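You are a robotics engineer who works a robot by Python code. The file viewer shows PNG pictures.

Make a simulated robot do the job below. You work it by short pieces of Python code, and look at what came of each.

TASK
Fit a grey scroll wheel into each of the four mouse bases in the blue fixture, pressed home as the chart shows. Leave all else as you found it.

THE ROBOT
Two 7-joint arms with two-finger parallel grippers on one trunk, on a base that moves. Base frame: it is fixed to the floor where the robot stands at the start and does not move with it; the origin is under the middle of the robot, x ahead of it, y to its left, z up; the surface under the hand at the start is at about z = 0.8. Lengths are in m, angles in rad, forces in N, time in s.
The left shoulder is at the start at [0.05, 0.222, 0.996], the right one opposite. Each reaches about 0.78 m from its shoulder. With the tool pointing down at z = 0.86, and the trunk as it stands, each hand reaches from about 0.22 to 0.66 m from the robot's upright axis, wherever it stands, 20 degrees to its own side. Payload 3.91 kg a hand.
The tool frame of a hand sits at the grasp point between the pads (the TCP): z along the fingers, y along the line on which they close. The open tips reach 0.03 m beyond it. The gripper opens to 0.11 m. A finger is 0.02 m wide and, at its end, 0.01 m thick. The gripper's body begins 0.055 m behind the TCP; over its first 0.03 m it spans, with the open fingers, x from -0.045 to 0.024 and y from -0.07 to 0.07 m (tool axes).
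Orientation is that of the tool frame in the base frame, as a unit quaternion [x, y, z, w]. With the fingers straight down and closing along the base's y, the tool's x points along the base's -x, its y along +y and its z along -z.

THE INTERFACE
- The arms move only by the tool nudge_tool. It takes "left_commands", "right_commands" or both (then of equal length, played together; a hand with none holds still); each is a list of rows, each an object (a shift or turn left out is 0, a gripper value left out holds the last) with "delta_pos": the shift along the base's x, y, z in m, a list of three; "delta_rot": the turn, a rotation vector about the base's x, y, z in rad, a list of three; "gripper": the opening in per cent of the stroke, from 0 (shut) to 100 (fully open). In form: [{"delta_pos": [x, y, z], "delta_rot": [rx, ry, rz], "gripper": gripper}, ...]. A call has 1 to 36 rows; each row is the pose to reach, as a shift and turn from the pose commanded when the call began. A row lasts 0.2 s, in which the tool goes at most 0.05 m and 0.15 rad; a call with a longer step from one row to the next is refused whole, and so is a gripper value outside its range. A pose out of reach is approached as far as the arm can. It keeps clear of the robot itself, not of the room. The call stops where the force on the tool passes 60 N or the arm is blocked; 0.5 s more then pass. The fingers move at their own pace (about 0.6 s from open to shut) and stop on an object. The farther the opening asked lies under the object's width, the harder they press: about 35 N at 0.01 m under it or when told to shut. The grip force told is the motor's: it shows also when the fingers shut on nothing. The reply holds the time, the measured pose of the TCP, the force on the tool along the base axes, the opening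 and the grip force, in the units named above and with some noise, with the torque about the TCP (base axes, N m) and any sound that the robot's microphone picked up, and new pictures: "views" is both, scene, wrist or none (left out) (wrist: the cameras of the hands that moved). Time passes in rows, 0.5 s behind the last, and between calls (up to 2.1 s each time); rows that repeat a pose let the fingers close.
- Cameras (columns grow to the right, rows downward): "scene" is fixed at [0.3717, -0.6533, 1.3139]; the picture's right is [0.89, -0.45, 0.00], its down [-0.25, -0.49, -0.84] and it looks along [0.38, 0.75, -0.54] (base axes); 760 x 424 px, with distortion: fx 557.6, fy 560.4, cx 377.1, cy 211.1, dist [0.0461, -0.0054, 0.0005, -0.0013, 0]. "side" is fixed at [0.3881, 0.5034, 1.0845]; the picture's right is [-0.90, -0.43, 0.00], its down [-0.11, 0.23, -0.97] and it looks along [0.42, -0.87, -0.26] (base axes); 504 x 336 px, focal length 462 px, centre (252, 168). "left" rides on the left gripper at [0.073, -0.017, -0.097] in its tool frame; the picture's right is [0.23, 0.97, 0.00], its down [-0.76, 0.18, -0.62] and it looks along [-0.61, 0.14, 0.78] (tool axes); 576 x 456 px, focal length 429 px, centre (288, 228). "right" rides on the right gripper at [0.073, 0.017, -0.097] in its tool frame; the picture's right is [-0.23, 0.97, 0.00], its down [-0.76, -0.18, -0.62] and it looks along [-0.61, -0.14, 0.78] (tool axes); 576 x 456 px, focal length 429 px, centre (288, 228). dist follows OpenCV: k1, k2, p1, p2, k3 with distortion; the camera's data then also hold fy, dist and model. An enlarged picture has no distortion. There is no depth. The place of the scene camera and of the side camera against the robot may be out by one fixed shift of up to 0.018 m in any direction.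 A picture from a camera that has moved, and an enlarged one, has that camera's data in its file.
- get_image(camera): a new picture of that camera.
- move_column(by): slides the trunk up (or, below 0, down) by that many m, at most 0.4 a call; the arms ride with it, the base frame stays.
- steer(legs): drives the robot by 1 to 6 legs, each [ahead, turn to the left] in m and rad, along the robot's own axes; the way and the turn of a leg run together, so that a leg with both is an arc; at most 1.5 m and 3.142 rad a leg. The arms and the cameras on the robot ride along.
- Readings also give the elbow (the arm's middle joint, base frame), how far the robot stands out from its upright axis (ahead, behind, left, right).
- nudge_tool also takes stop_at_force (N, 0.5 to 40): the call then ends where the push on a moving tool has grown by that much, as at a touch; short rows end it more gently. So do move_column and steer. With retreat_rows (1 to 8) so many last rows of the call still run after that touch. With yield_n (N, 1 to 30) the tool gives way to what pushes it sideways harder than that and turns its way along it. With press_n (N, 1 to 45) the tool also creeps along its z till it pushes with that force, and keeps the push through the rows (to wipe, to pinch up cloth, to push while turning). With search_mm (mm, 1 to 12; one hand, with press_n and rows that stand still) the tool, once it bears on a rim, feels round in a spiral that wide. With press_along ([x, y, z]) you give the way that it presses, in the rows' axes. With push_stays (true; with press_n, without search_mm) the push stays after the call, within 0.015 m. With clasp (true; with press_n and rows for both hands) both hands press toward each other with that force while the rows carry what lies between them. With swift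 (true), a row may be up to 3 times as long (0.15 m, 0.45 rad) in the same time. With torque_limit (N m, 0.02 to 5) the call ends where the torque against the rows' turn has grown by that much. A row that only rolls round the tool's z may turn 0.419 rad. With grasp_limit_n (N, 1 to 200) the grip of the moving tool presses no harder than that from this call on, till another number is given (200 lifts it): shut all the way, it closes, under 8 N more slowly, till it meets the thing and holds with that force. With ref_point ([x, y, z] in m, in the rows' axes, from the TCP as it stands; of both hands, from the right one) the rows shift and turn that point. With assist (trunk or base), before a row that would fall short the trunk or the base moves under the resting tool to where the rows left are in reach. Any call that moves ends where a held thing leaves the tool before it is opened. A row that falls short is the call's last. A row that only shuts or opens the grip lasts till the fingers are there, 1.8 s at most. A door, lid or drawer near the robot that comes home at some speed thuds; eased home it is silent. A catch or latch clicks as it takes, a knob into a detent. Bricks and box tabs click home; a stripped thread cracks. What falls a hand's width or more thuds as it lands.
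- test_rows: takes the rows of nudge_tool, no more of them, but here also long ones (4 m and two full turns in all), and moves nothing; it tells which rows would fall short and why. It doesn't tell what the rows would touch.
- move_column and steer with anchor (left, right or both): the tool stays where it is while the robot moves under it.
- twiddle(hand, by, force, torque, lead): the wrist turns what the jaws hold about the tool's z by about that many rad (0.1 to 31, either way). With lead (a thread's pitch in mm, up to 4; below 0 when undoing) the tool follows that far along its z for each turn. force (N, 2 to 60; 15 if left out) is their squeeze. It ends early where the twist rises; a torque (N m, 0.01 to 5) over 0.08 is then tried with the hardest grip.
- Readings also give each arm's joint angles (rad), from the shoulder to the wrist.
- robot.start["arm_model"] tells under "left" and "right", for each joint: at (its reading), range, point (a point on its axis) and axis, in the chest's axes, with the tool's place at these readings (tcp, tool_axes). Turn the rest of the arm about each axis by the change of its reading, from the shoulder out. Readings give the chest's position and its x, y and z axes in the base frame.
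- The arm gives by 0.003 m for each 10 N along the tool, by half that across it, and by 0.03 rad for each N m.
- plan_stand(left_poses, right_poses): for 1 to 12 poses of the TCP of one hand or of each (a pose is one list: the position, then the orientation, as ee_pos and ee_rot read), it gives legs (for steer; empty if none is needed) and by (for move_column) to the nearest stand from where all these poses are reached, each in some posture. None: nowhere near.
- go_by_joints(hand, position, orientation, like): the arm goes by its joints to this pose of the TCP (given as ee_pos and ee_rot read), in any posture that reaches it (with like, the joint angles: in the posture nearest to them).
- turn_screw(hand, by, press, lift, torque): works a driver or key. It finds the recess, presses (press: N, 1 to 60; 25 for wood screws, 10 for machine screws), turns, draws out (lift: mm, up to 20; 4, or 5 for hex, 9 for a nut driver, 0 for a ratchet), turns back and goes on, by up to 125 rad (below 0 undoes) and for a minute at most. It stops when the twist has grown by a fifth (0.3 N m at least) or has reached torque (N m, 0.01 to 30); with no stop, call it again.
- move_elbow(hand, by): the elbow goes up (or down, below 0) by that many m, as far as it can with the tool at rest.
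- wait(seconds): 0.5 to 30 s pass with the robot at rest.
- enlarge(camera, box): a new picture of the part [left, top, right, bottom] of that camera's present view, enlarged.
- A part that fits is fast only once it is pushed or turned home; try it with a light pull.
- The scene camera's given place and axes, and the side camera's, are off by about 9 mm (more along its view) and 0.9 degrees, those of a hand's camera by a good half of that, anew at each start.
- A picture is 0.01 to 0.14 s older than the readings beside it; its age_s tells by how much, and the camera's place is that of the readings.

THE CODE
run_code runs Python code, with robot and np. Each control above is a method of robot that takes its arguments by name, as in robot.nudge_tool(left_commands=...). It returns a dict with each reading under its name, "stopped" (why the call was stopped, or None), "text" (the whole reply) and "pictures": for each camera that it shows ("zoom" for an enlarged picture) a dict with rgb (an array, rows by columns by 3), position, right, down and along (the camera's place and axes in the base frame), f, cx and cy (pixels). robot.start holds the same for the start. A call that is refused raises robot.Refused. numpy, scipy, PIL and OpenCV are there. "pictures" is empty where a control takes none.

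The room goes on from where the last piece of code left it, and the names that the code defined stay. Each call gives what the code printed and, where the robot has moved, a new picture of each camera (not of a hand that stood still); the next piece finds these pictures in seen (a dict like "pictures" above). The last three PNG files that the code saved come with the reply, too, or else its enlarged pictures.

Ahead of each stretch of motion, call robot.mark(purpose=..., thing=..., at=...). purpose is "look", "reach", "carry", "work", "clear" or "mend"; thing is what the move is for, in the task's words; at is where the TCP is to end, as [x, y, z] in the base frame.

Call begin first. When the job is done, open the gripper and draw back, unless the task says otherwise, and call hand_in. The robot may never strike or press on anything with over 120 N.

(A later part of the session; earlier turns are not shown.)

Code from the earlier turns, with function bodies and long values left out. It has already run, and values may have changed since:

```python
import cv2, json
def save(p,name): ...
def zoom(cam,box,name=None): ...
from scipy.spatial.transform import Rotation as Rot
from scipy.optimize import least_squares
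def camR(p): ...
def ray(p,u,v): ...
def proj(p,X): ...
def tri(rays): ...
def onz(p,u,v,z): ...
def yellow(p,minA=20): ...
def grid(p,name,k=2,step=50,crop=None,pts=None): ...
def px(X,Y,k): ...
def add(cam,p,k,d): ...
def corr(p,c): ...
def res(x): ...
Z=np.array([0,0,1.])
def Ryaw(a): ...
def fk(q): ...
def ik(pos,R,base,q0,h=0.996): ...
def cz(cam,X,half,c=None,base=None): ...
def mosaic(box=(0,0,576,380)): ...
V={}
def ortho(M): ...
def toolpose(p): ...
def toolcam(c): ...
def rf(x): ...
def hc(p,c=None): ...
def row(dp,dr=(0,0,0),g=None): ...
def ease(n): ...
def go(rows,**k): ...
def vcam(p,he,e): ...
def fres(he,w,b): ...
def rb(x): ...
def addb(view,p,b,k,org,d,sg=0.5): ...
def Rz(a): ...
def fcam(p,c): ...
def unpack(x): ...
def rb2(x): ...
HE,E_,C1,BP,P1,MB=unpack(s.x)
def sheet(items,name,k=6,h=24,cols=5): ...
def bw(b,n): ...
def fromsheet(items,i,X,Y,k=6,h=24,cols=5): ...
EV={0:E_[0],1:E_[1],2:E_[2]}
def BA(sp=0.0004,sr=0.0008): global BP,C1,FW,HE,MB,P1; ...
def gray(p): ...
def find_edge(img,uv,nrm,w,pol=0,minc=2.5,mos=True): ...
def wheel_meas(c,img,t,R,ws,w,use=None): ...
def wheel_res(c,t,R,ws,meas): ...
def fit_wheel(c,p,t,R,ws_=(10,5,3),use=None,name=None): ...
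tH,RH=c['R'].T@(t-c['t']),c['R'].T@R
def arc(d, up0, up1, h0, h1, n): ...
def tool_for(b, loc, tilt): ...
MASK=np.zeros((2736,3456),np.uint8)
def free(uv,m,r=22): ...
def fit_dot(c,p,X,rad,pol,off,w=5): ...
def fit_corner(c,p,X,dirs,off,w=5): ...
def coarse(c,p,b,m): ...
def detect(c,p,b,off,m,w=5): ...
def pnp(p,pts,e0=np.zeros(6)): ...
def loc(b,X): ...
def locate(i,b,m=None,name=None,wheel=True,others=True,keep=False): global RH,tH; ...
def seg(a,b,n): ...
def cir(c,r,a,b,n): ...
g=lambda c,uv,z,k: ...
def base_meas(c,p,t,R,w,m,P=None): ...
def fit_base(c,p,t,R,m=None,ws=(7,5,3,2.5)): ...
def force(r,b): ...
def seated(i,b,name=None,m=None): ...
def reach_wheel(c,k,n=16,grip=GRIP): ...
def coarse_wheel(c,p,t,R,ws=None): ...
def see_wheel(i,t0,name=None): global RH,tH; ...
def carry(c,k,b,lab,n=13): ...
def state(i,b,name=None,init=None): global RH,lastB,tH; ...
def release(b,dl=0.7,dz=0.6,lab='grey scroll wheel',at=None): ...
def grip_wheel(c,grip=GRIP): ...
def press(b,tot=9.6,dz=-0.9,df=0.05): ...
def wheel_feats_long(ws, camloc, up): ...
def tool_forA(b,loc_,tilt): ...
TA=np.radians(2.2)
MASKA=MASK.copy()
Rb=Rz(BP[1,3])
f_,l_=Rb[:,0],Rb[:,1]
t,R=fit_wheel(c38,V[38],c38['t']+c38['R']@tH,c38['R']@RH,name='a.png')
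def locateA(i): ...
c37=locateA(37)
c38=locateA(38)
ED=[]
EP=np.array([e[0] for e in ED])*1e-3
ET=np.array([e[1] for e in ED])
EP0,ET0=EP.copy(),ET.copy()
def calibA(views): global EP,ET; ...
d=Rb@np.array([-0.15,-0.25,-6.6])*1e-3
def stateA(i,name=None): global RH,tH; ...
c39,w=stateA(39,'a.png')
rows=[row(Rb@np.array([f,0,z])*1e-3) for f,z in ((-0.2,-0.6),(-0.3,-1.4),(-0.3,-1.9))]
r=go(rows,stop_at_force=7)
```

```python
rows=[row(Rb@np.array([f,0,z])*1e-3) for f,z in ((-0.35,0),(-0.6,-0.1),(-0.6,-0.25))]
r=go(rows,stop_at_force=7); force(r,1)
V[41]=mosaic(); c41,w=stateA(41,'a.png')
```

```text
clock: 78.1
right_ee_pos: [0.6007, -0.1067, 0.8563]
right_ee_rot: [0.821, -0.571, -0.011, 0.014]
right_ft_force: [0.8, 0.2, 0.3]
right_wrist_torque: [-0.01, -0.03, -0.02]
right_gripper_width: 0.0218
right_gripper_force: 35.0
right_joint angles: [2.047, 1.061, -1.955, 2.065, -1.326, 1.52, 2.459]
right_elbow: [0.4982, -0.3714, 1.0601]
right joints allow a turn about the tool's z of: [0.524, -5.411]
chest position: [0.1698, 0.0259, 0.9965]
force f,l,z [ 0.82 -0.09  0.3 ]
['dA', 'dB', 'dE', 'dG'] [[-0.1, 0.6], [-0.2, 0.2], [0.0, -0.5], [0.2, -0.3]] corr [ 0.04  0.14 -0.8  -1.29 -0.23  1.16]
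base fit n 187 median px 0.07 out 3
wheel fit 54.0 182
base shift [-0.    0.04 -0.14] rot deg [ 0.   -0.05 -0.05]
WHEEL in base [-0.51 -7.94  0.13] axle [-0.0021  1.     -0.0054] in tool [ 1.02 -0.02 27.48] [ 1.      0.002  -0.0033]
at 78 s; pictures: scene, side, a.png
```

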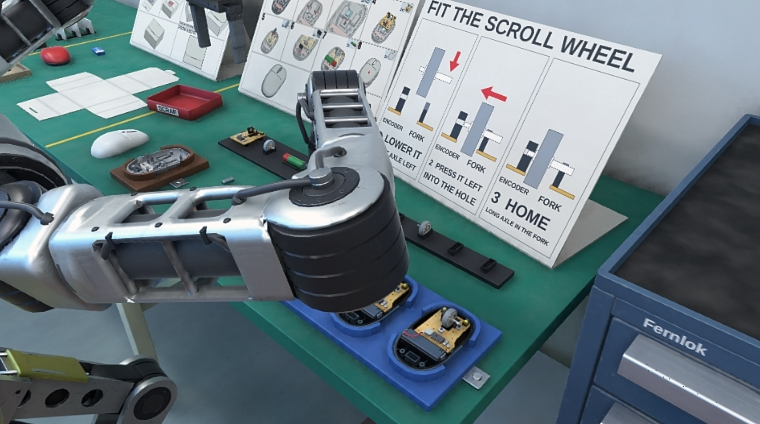

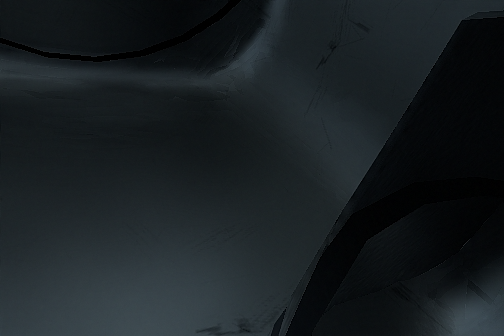

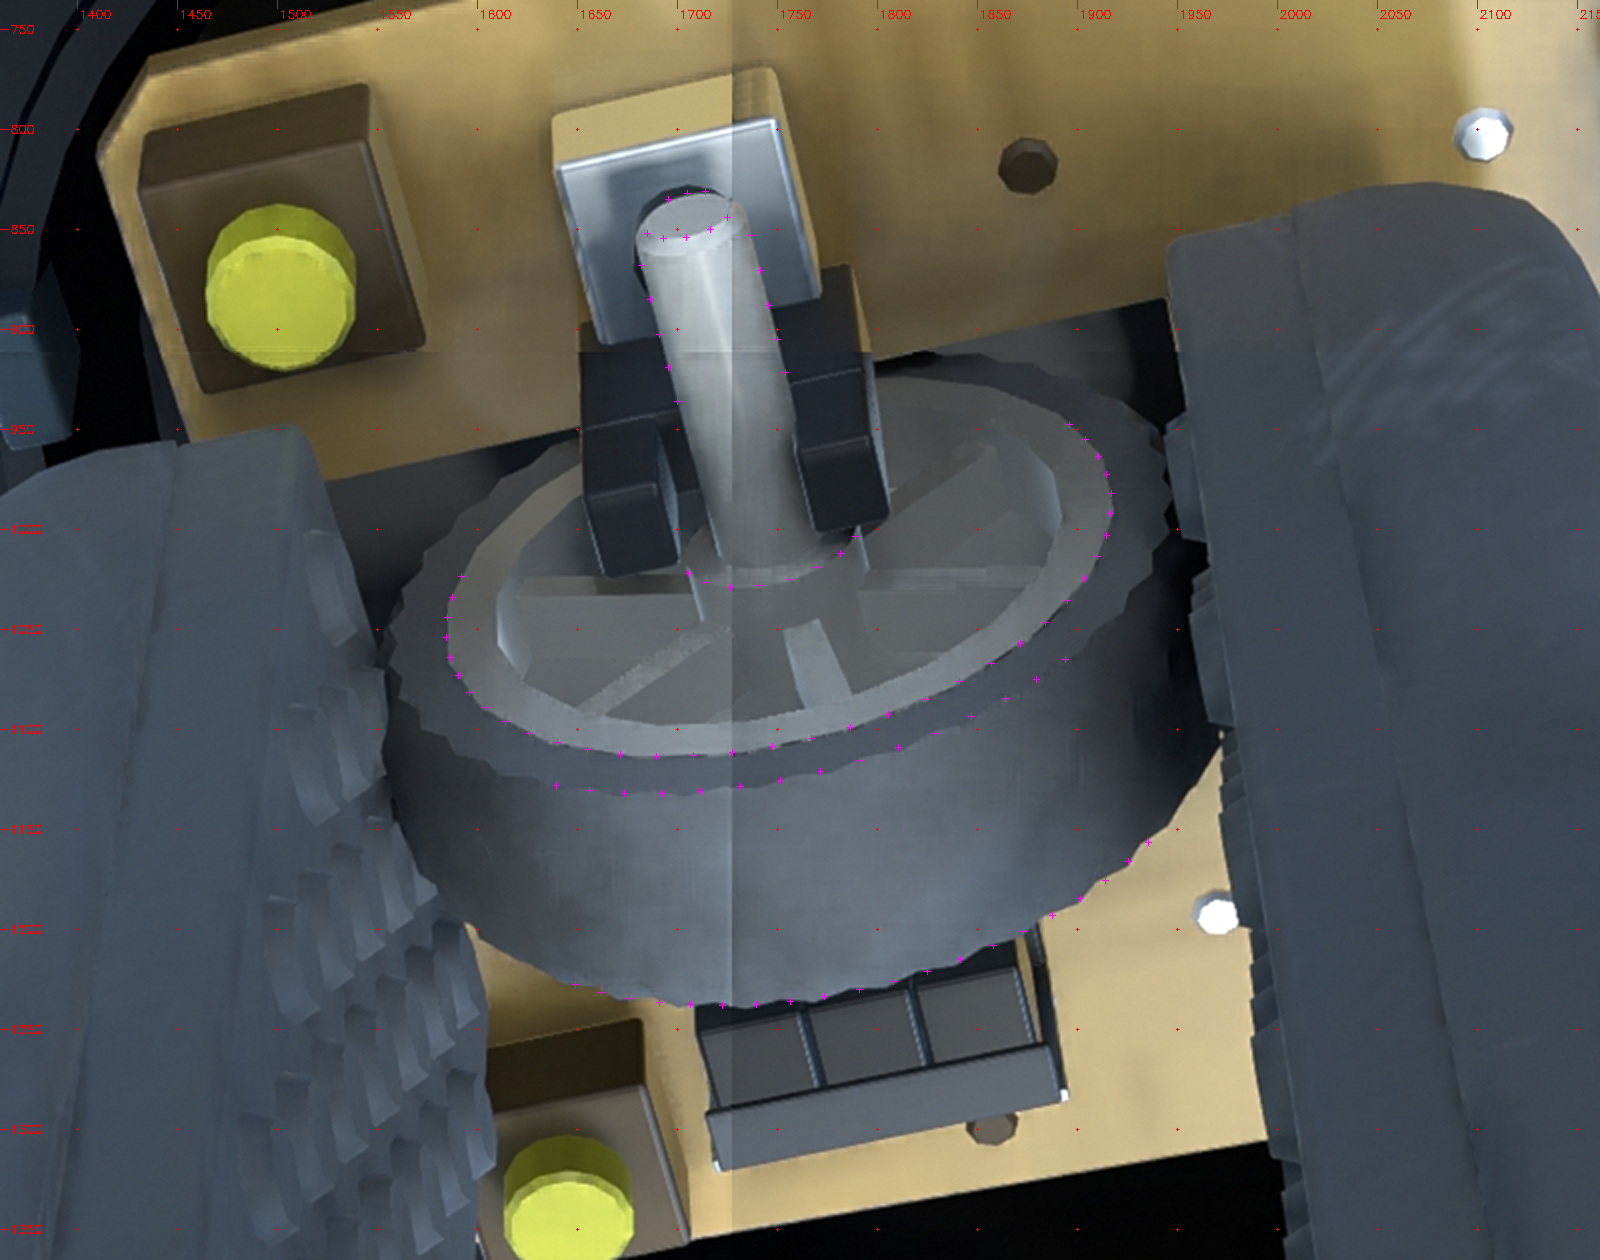

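```python
robot.mark(purpose='work',thing='grey scroll wheel, pressed left into the encoder hole of base 2',at=[float(a) for a in tool_forA(1,[0,-0.0044,0],TA)[0]])
rows=[row(Rb@np.array([0.38,l,z])*1e-3) for l,z in ((0.1,-0.1),(0.5,-0.5),(1.1,-0.7),(1.9,-0.8),(2.7,-0.8))]
r=go(rows,stop_at_force=7); force(r,1)
V[42]=mosaic(); c42,w=stateA(42,'a.png')
```

```text
clock: 79.4
right_ee_pos: [0.6003, -0.1049, 0.8572]
right_ee_rot: [0.821, -0.571, -0.009, 0.015]
right_ft_force: [-0.1, 0.0, 2.8]
right_wrist_torque: [-0.05, -0.02, 0.02]
right_gripper_width: 0.0218
right_gripper_force: 35.0
right_joint angles: [2.046, 1.056, -1.955, 2.065, -1.328, 1.52, 2.463]
right_elbow: [0.4943, -0.3678, 1.0636]
right joints allow a turn about the tool's z of: [0.524, -5.411]
chest position: [0.1697, 0.0259, 0.9965]
force f,l,z [-0.09  0.03  2.8 ]
['dA', 'dB', 'dE', 'dF', 'dG'] [[0.0, 0.5], [-0.1, 0.2], [-0.2, -1.4], [0.2, 0.1], [0.0, -0.2]] corr [ 0.46  0.3   1.22 -0.95  0.11  0.99]
base fit n 187 median px 0.08 out 2
wheel fit 51.9 178
base shift [ 0.01  0.02 -0.09] rot deg [ 0.05  0.04 -0.03]
WHEEL in base [-0.43 -7.28 -0.33] axle [-0.0016  1.     -0.0088] in tool [ 1.   -0.03 27.51] [ 1.      0.0022 -0.0036]
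at 79 s; pictures: scene, side, a.png
```

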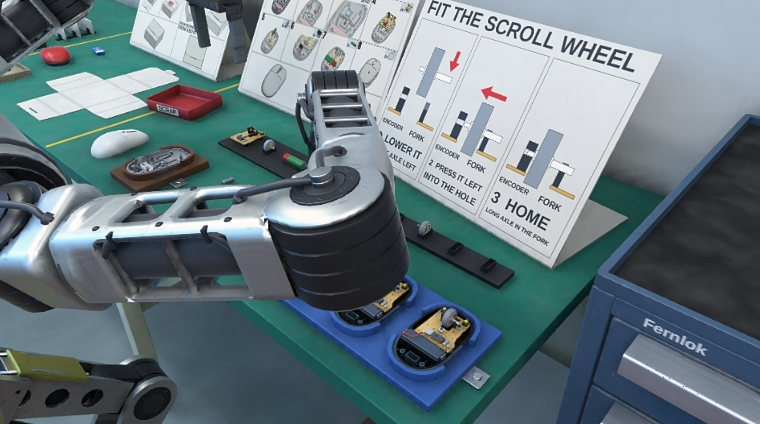

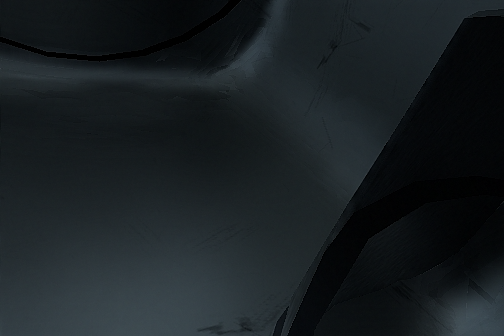

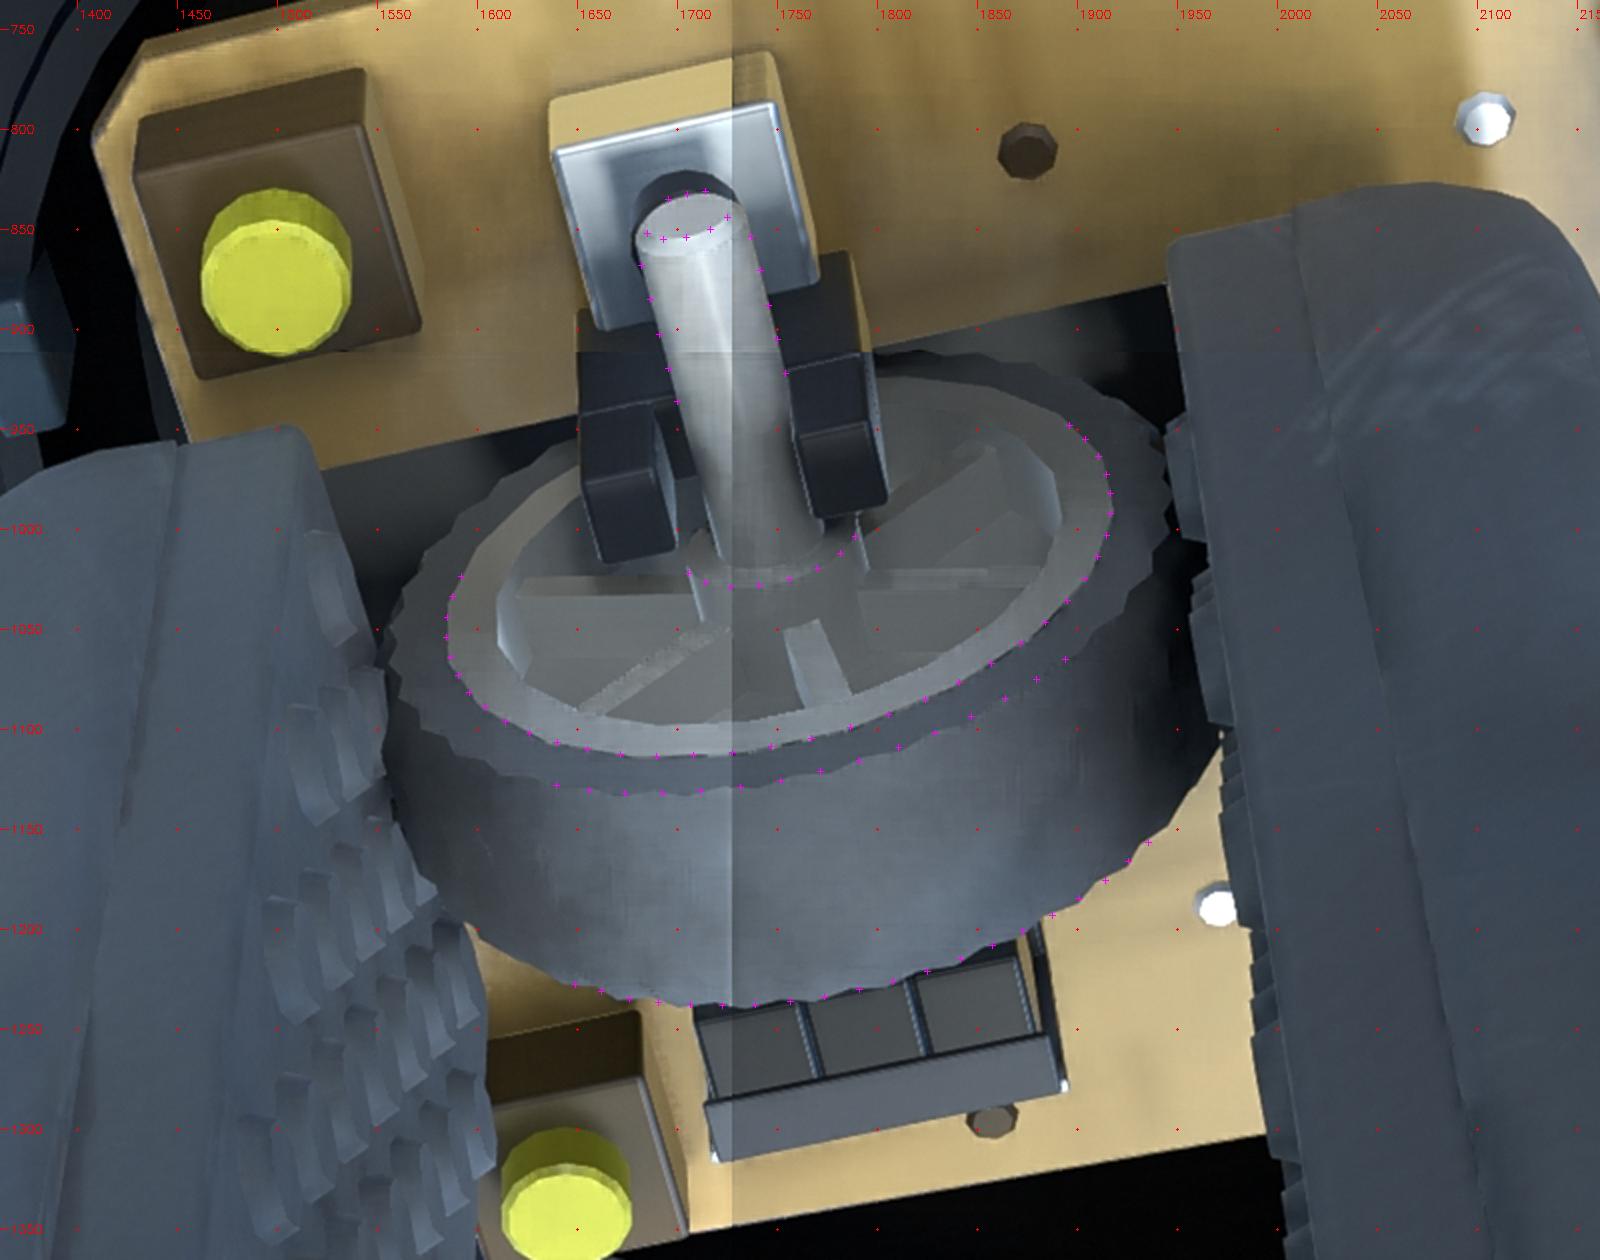

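```python
def shift(i,j,uv,h=45,s=70):
    u,v=[int(a) for a in uv]; A=cv2.cvtColor(V[i]['rgb'][v-h:v+h,u-h:u+h],cv2.COLOR_RGB2GRAY); B=cv2.cvtColor(V[j]['rgb'][v-h-s:v+h+s,u-h-s:u+h+s],cv2.COLOR_RGB2GRAY)
    m=cv2.matchTemplate(B,A,cv2.TM_CCOEFF_NORMED); y,x=np.unravel_index(m.argmax(),m.shape); return x-s,y-s,round(float(m.max()),2)
for i,j in((40,41),(41,42)):
    ci,cj=vcam(V[i],HE,EV[i]),vcam(V[j],HE,EV[j])
    for nm_,uv in dict(wall_front=(1765,440),wall_rear=(2760,190),rack=(760,2070)).items():
        dx,dy,q=shift(i,j,uv); z=0.806 if nm_=='rack' else 0.818
        print(i,j,nm_,dx,dy,q,'base moved by',np.round(Rb.T@(onz(ci,*uv,z)-onz(cj,uv[0]+dx,uv[1]+dy,z))*1e3,2))
grid(V[42],'a.png',k=1,step=100,crop=(1100,100,2900,1500))
```

```text
40 41 wall_front -22 17 0.98 base moved by [-0.24 -0.04  0.  ]
40 41 wall_rear -11 15 0.97 base moved by [-0.31  0.01  0.  ]
40 41 rack -19 19 1.0 base moved by [-0.25 -0.2   0.  ]
41 42 wall_front 2 -16 0.96 base moved by [0.2  0.26 0.  ]
41 42 wall_rear 10 -18 0.99 base moved by [0.3  0.21 0.  ]
41 42 rack -4 1 1.0 base moved by [0.18 0.26 0.  ]
at 79 s; pictures: a.png
```

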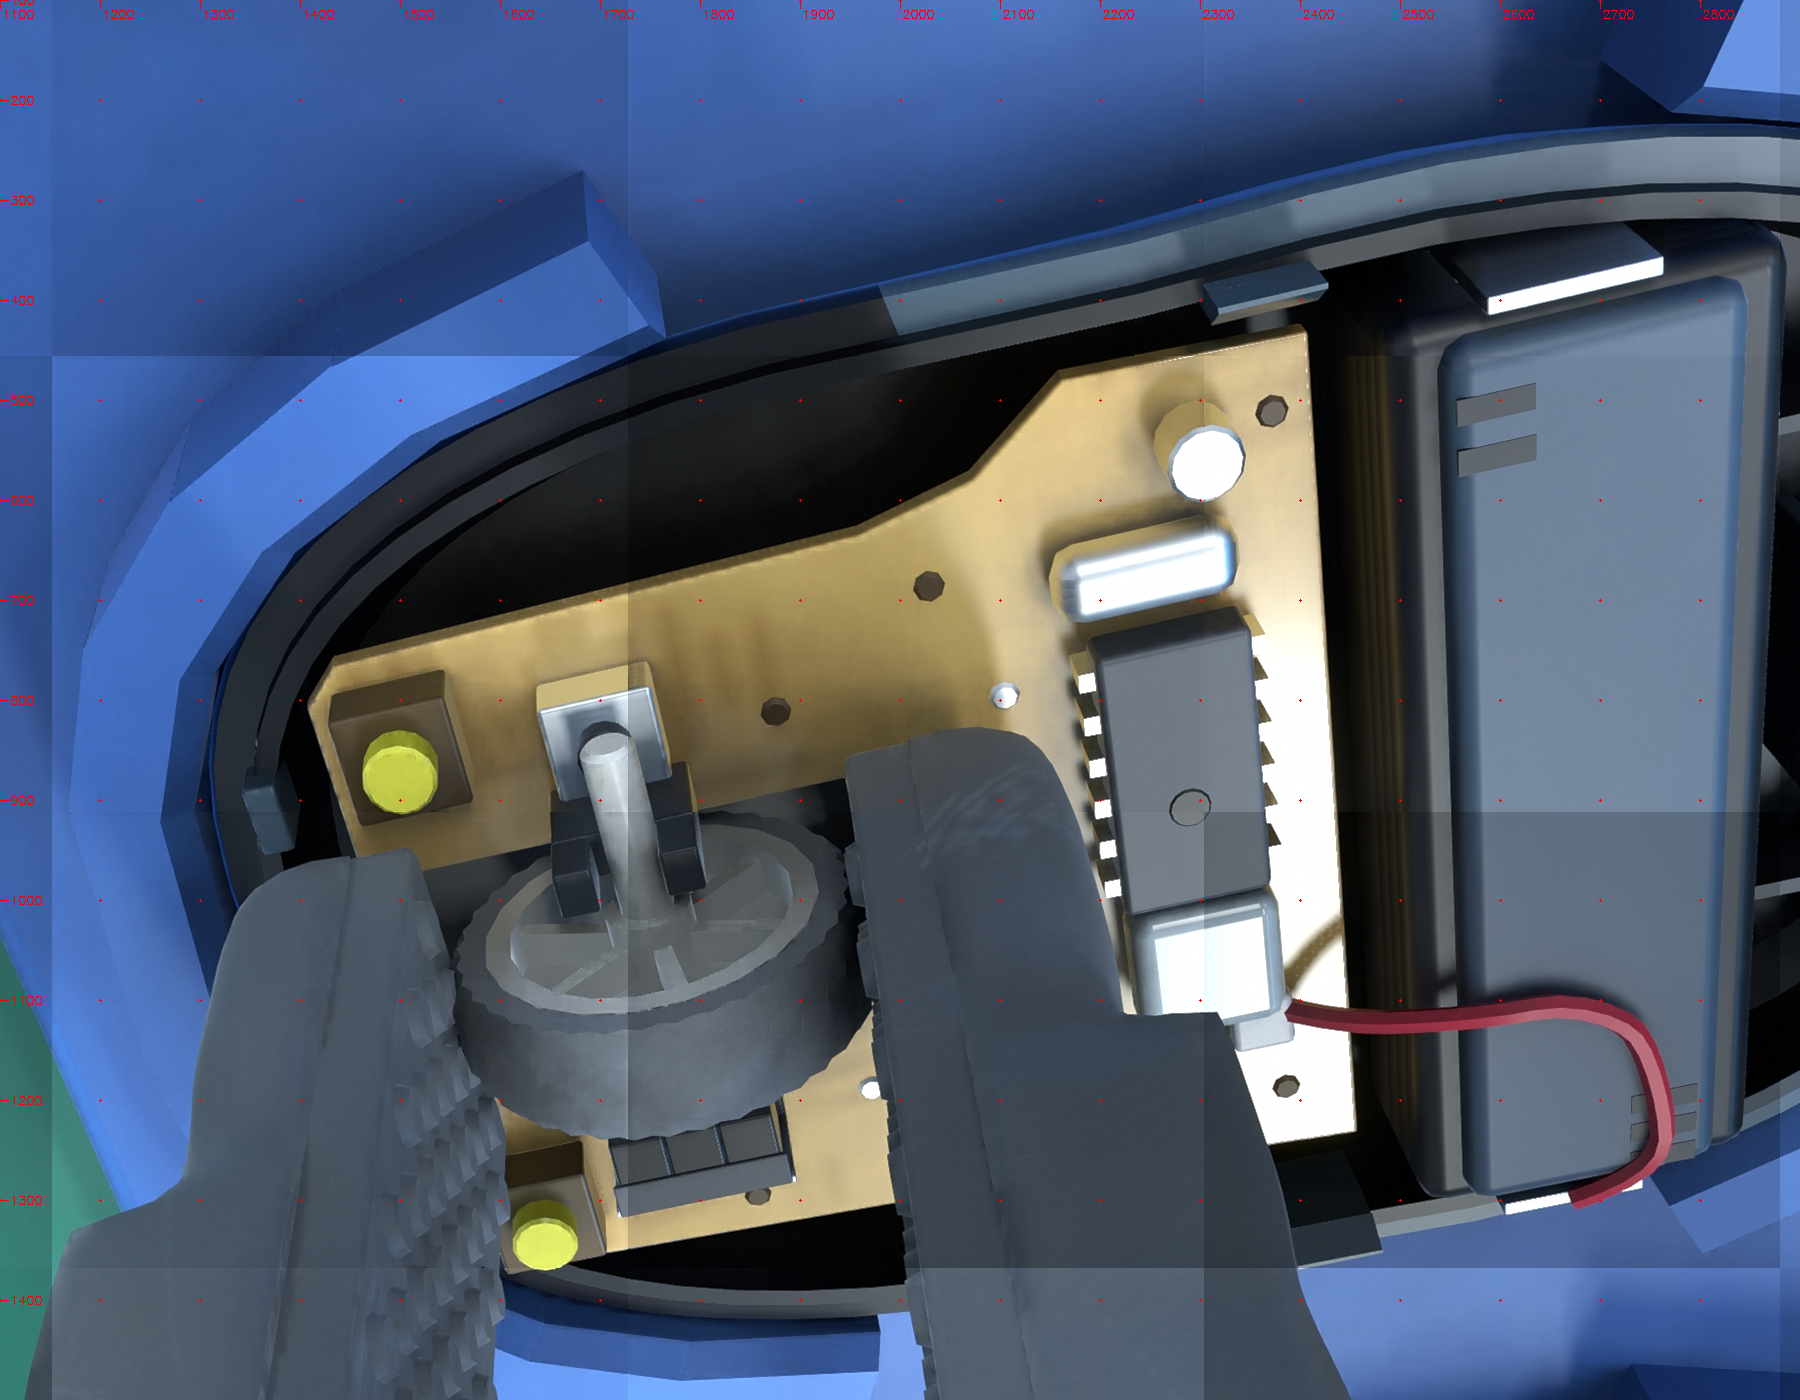

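```python
rows=[row(Rb@np.array([f,l,z])*1e-3) for f,l,z in ((0.25,0.1,0.15),(0.4,0.4,0.3),(0.4,0.9,0.3),(0.4,1.4,0.3))]
r=go(rows,stop_at_force=7); force(r,1)
V[43]=mosaic(); c43,w=stateA(43,'a.png')
```

```text
clock: 80.3
right_ee_pos: [0.6001, -0.1039, 0.8572]
right_ee_rot: [0.821, -0.571, -0.01, 0.015]
right_ft_force: [0.1, -1.7, 1.7]
right_wrist_torque: [-0.02, -0.03, -0.01]
right_gripper_width: 0.0218
right_gripper_force: 35.1
right_joint angles: [2.046, 1.052, -1.953, 2.065, -1.325, 1.52, 2.466]
right_elbow: [0.4986, -0.3694, 1.0644]
right joints allow a turn about the tool's z of: [0.524, -5.411]
chest position: [0.1698, 0.0258, 0.9965]
force f,l,z [-0.49 -1.63  1.7 ]
['dA', 'dB', 'dE', 'dF', 'dG'] [[0.1, 0.3], [-0.1, 0.1], [-0.2, -1.0], [0.0, 0.2], [0.1, -0.2]] corr [ 0.31  0.67 -2.45 -0.95  0.23 -2.59]
base fit n 208 median px 0.08 out 1
wheel fit 52.3 176
base shift [ 0.    0.02 -0.06] rot deg [ 0.02  0.04 -0.  ]
WHEEL in base [-0.27 -5.99 -0.21] axle [ 0.001   1.     -0.0063] in tool [ 1.02 -0.02 27.49] [ 1.      0.0021 -0.0033]
at 80 s; pictures: scene, side, a.png
```

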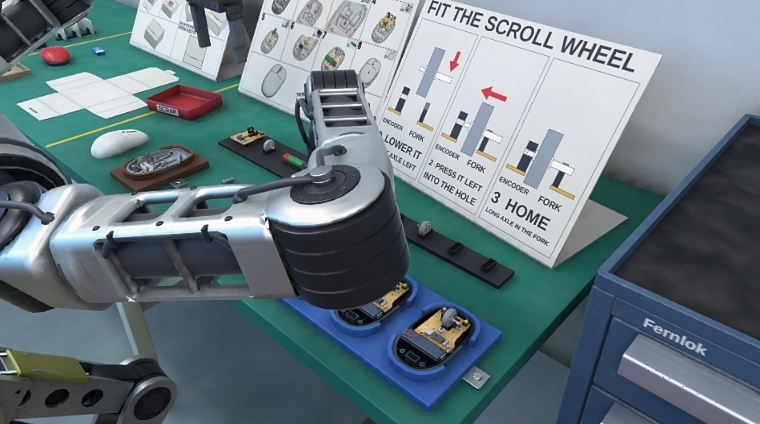

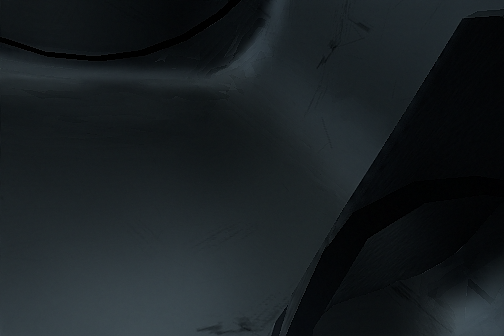

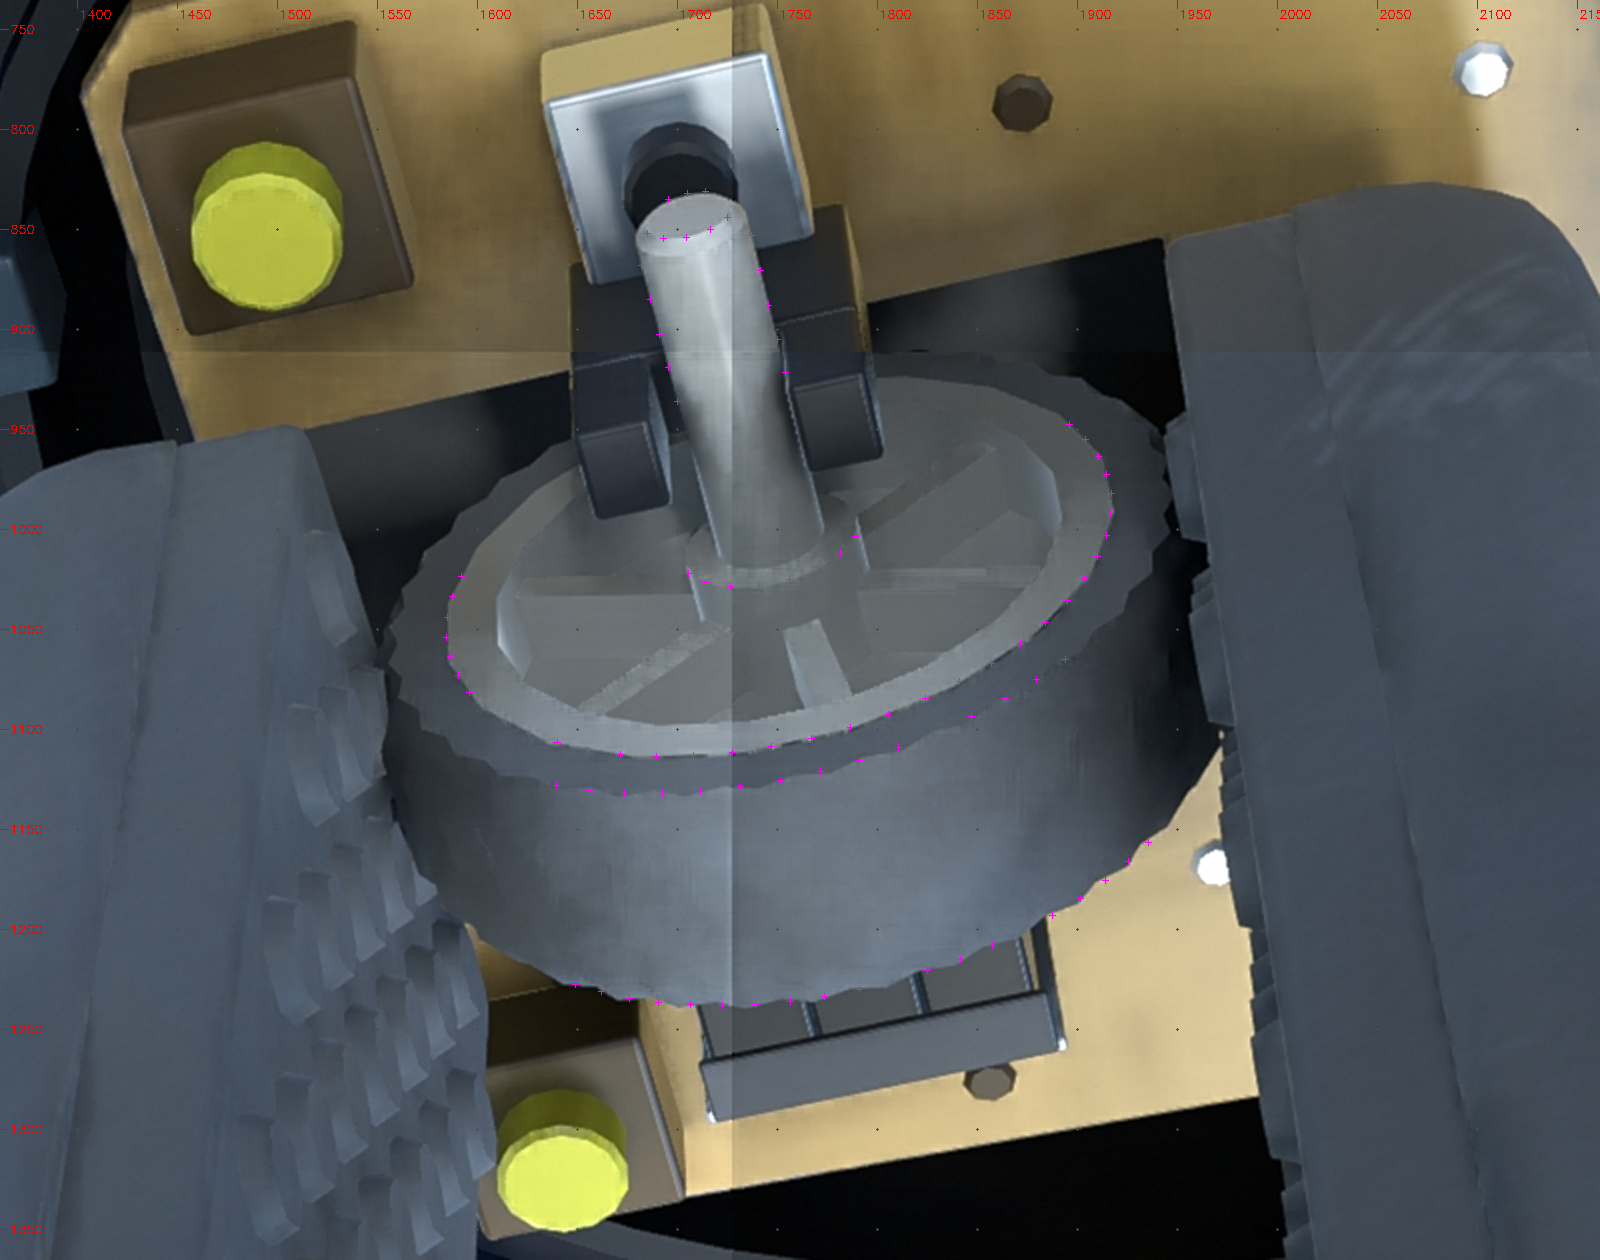

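```python
r=press(1,tot=10.2,dz=-1.1,df=0)
V[44]=mosaic(); c44,w=stateA(44,'a.png')
```

```text
clock: 82.9
right_ee_pos: [0.5978, -0.1016, 0.8592]
right_ee_rot: [0.819, -0.574, -0.001, 0.022]
right_ft_force: [1.4, -6.7, 3.0]
right_wrist_torque: [-0.19, -0.06, 0.06]
right_gripper_width: 0.0218
right_gripper_force: 34.7
right_joint angles: [2.044, 1.033, -1.948, 2.065, -1.33, 1.532, 2.494]
right_elbow: [0.4997, -0.3645, 1.0661]
right joints allow a turn about the tool's z of: [0.524, -5.411]
chest position: [0.1697, 0.0258, 0.9964]
stopped in row 10 (right hand): the force on the tool changed by as much as was asked; the commanded pose now lies on the row's line, as far along as the tool got
force f,l,z [-1.   -6.77  3.  ]
['dA', 'dB', 'dG'] [[-0.2, 0.3], [0.5, -0.8], [-0.1, 0.1]] corr [-0.53 -0.08 -3.04  0.09 -0.04 -0.27]
base fit n 214 median px 0.09 out 3
wheel fit 74.0 183
base shift [-0.14  0.49 -1.04] rot deg [-2.55  0.56  0.64]
WHEEL in base [-0.1  -4.35 -0.12] axle [0.0166 0.9998 0.0134] in tool [ 1.05 -0.01 27.46] [ 1.      0.0019 -0.006 ]
at 83 s; pictures: scene, side, a.png
```

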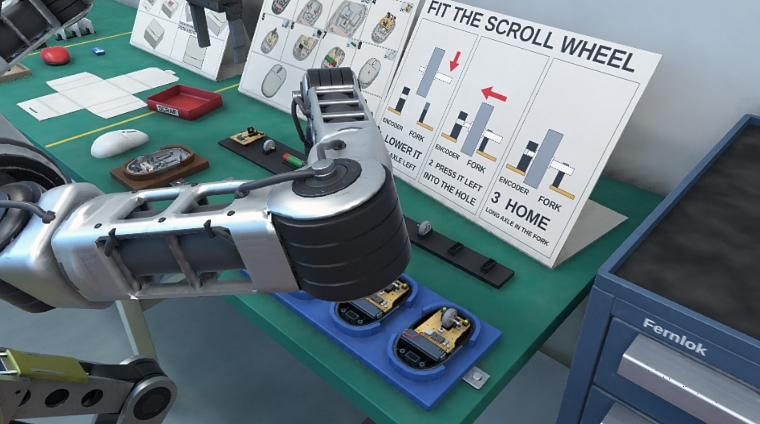

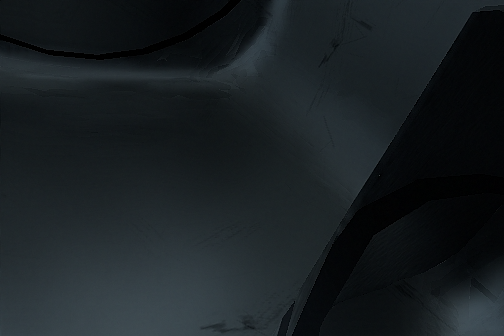

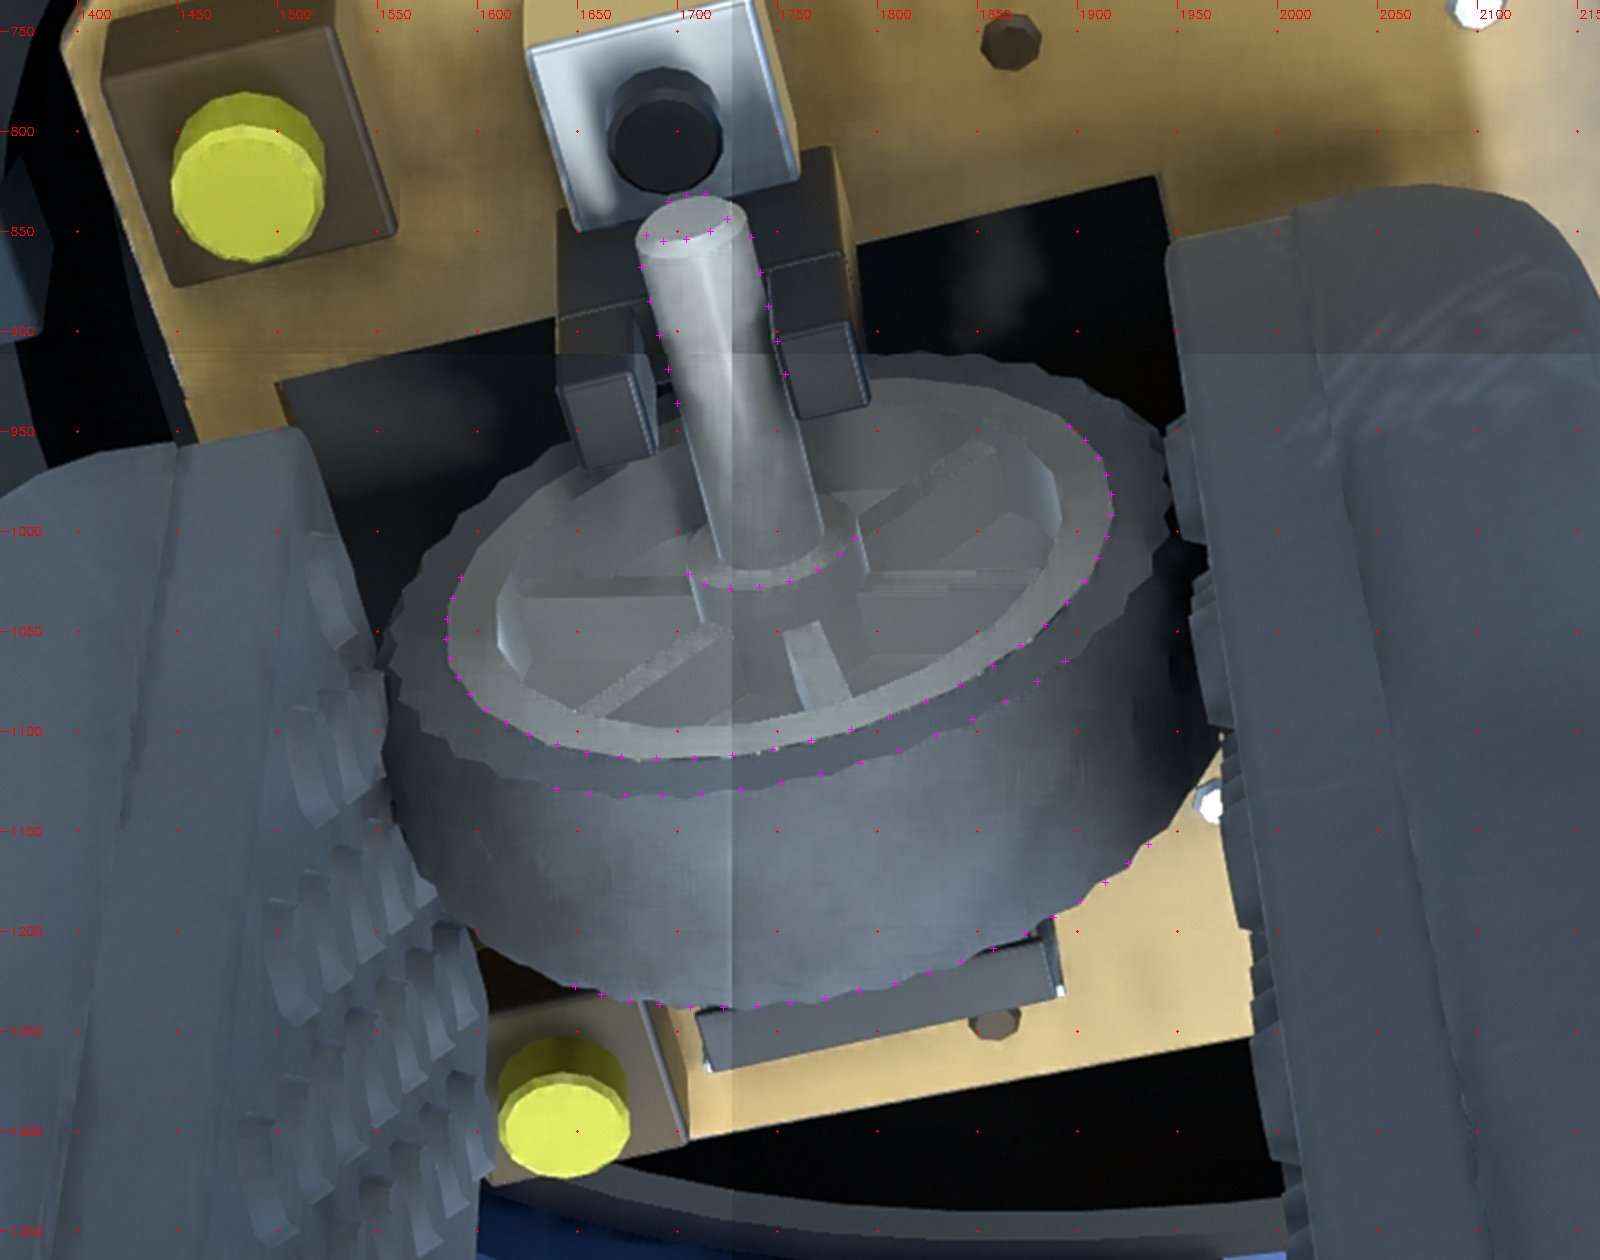

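```python
robot.mark(purpose='work',thing='grey scroll wheel in base 2, light pull to check the fit',at=[float(a) for a in tool_forA(1,[0,-0.005,0],TA)[0]])
rows=[row(Rb@np.array([0,-3.6*e,0])*1e-3) for e in ease(5)]
r=go(rows); force(r,1)
V[45]=mosaic(); c45,w=stateA(45,'a.png')
```

```text
clock: 84.0
right_ee_pos: [0.5995, -0.1035, 0.8567]
right_ee_rot: [0.819, -0.573, -0.011, 0.013]
right_ft_force: [-0.9, 2.0, 2.9]
right_wrist_torque: [0.06, 0.0, -0.05]
right_gripper_width: 0.0218
right_gripper_force: 35.6
right_joint angles: [2.039, 1.054, -1.944, 2.063, -1.325, 1.518, 2.473]
right_elbow: [0.4981, -0.3678, 1.0621]
right joints allow a turn about the tool's z of: [0.524, -5.411]
chest position: [0.1696, 0.0261, 0.9964]
force f,l,z [-0.15  2.19  2.9 ]
['dA', 'dB', 'dE', 'dG'] [[0.8, 0.4], [0.6, -0.0], [-1.3, 0.1], [-0.7, -0.4]] corr [-0.6   0.37 -1.08  0.77 -0.89 -0.16]
base fit n 213 median px 0.08 out 0
wheel fit 60.7 179
base shift [ 0.07 -0.05 -0.  ] rot deg [-0.05  0.8   0.21]
WHEEL in base [-0.07 -4.35 -0.  ] axle [ 0.0112  0.9999 -0.0008] in tool [ 1.05 -0.02 27.45] [ 1.      0.0018 -0.005 ]
at 84 s; pictures: scene, side, a.png
```

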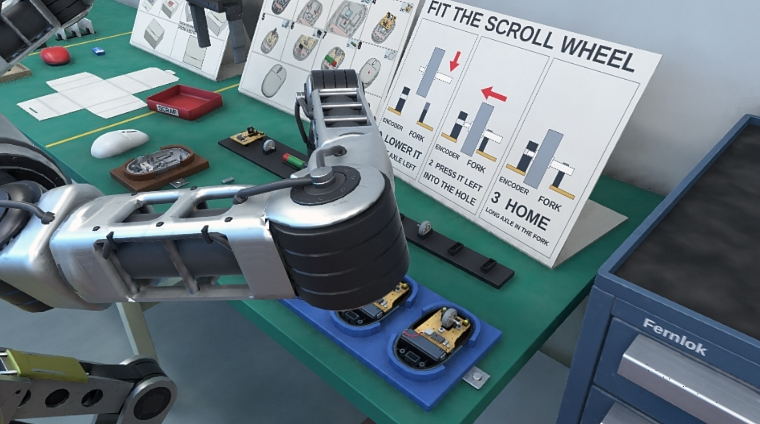

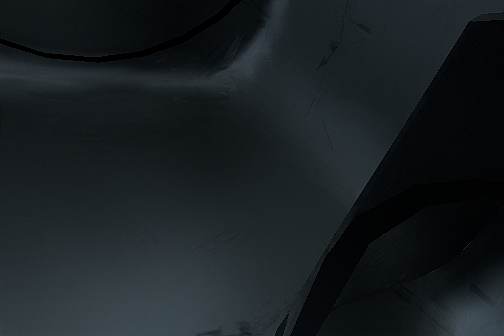

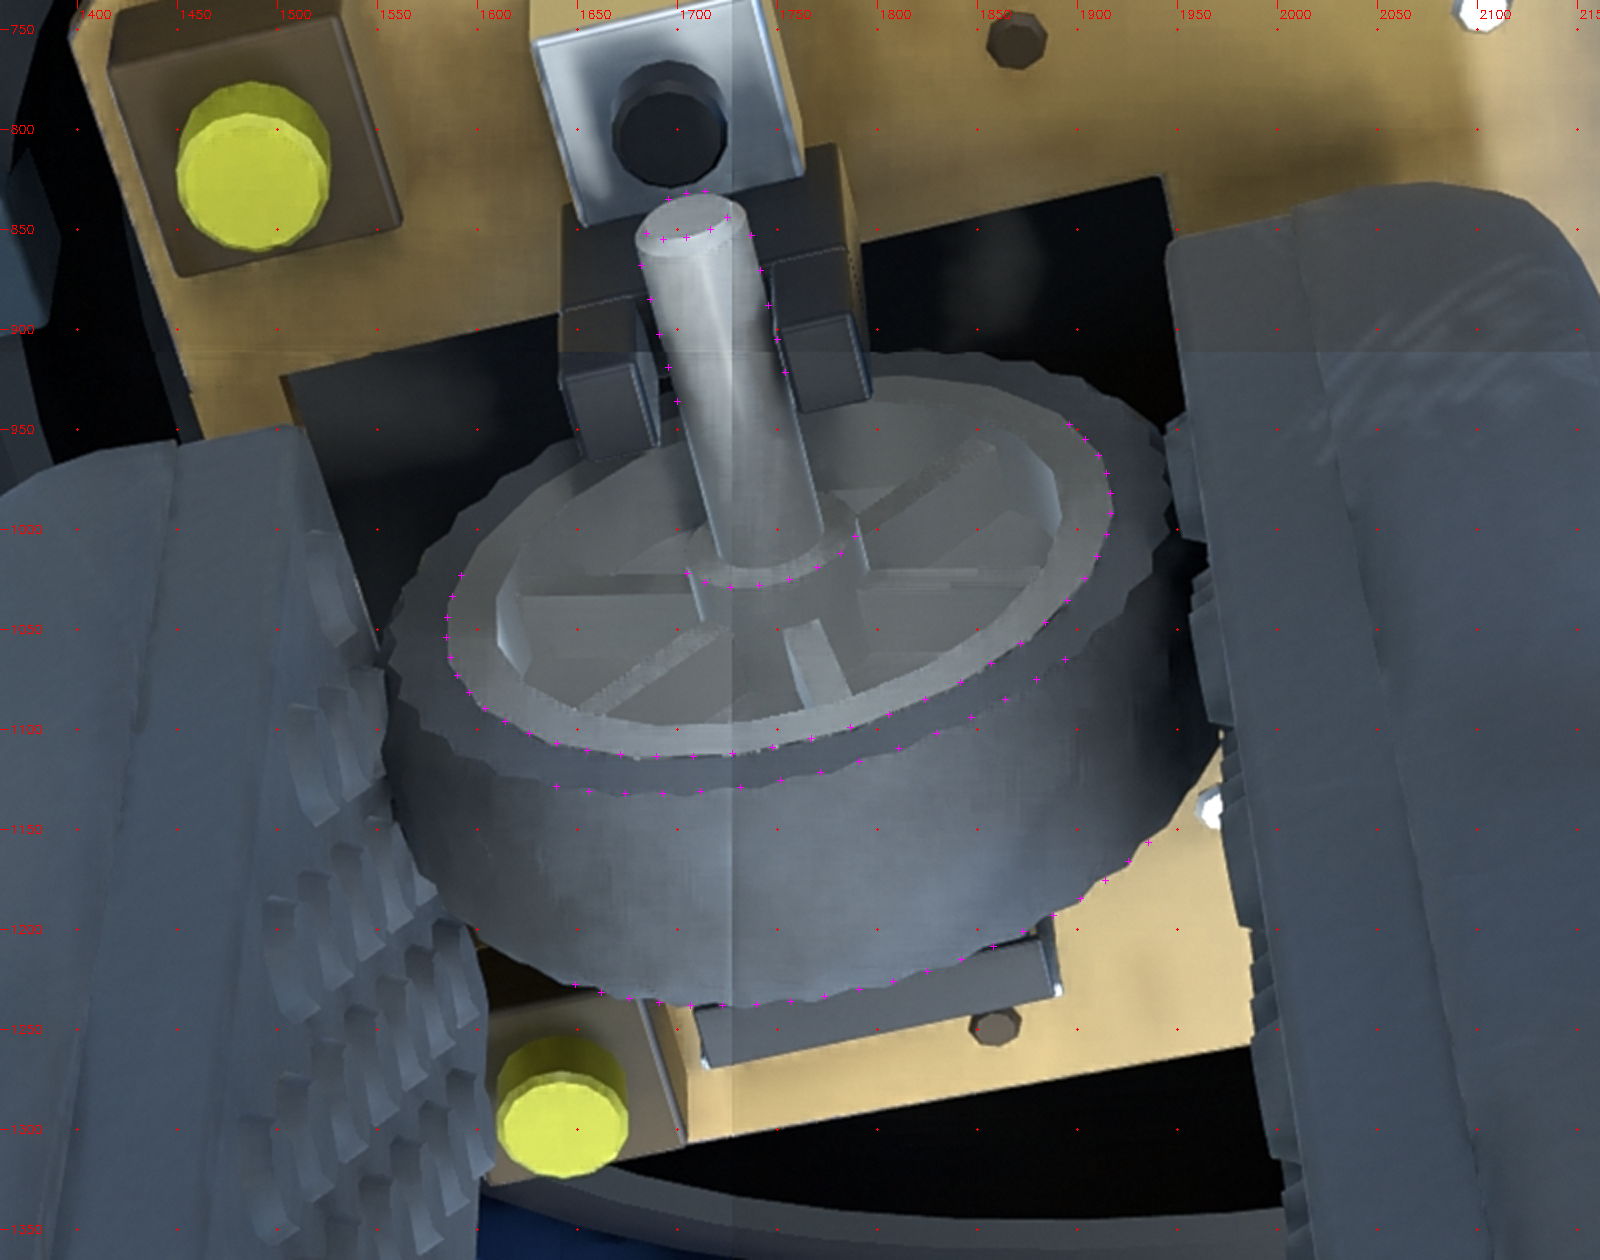

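```python
R1_=Rz(BP[0,3])
for i in(37,38):
    c=vcam(V[i],HE,EV[i]); p=V[i]
    m=MASK.copy()
    uv,n,e,ok=base_meas(c,p,BP[0,:3],R1_,5,m); ok&=(EP[:,1]<-0.011)&(EP[:,0]>0.001); x=np.zeros(2)
    for w_ in(5,3):
        tb=BP[0,:3]+np.r_[x,0]*1e-3; uv,n,e,ok=base_meas(c,p,tb,R1_,w_,m); ok&=(EP[:,1]<-0.011)&(EP[:,0]>0.001)
        s=least_squares(lambda x:((proj(c,BP[0,:3]+np.r_[x,0]*1e-3+EP@R1_.T)-e)*n).sum(1)[ok],x,loss='cauchy',f_scale=0.7); x=s.x
    tb=BP[0,:3]+np.r_[x,0]*1e-3
    t,R=fit_wheel(c,p,tb+R1_@[0,-0.0044,0],R1_@Rz(np.pi),ws_=(4,3),name='a.png' if i==37 else None)
    w_=R1_.T@(t-R[:,1]*0.00018-tb); o=R1_.T@(c['position']-tb); tip=R1_.T@(t+R[:,1]*0.0135-tb)
    print(i,x,ok.sum(),'wheel 1',w_*1e3,'at z=0',(w_+(o-w_)*(-w_[2])/(o[2]-w_[2]))*1e3,'tip at z=-0.1',(tip+(o-tip)*(-0.0001-tip[2])/(o[2]-tip[2]))*1e3)
p=cz('scene',BP[3,:3],63,C1[0]); c=fcam(p,C1[0])
D={n:fit_dot(c,p,bw(3,n),0.00082,1,[0,0],4) for n in('dA','dB','dC','dD','dE','dF')}; D={n:v for n,v in D.items() if v is not None}
s=least_squares(lambda x:np.ravel([proj(c,BP[3,:3]+np.r_[x[:2],0]*1e-3+Rz(BP[3,3]+x[2]*.01)@MB[n])-v for n,v in D.items()]),np.zeros(3)); print(list(D),s.x,np.round(s.fun,1))
tb=BP[3,:3]+np.r_[s.x[:2],0]*1e-3;R4=Rz(BP[3,3]+s.x[2]*.01)
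sheet([(p,proj(c,tb+R4@np.array([-0.24,l,-0.05])*1e-3),str(l)) for l in(-17.7,-17.85,-18.03,-18.2)],'b.png',k=14,h=12,cols=4)
```

```text
wheel fit 58.8 160
37 [-0.1113 -0.0112] 51 wheel 1 [-0.0188 -4.2375  0.111 ] at z=0 [-0.0099 -4.0959  0.    ] tip at z=-0.1 [ -0.1062 -17.9034  -0.1   ]
wheel fit 43.9 90
38 [-0.0859 -0.1156] 53 wheel 1 [ 0.0014 -3.9793 -0.1621] at z=0 [-0.0101 -4.1992  0.    ] tip at z=-0.1 [ -0.0938 -17.942   -0.1   ]
['dA', 'dB', 'dC', 'dD', 'dE', 'dF'] [-0.1756  0.1578  0.6466] [ 0.   0.   0.1 -0.1  0.  -0.  -0.1 -0.   0.   0.2 -0.  -0.1]
at 84 s; pictures: a.png, b.png
```

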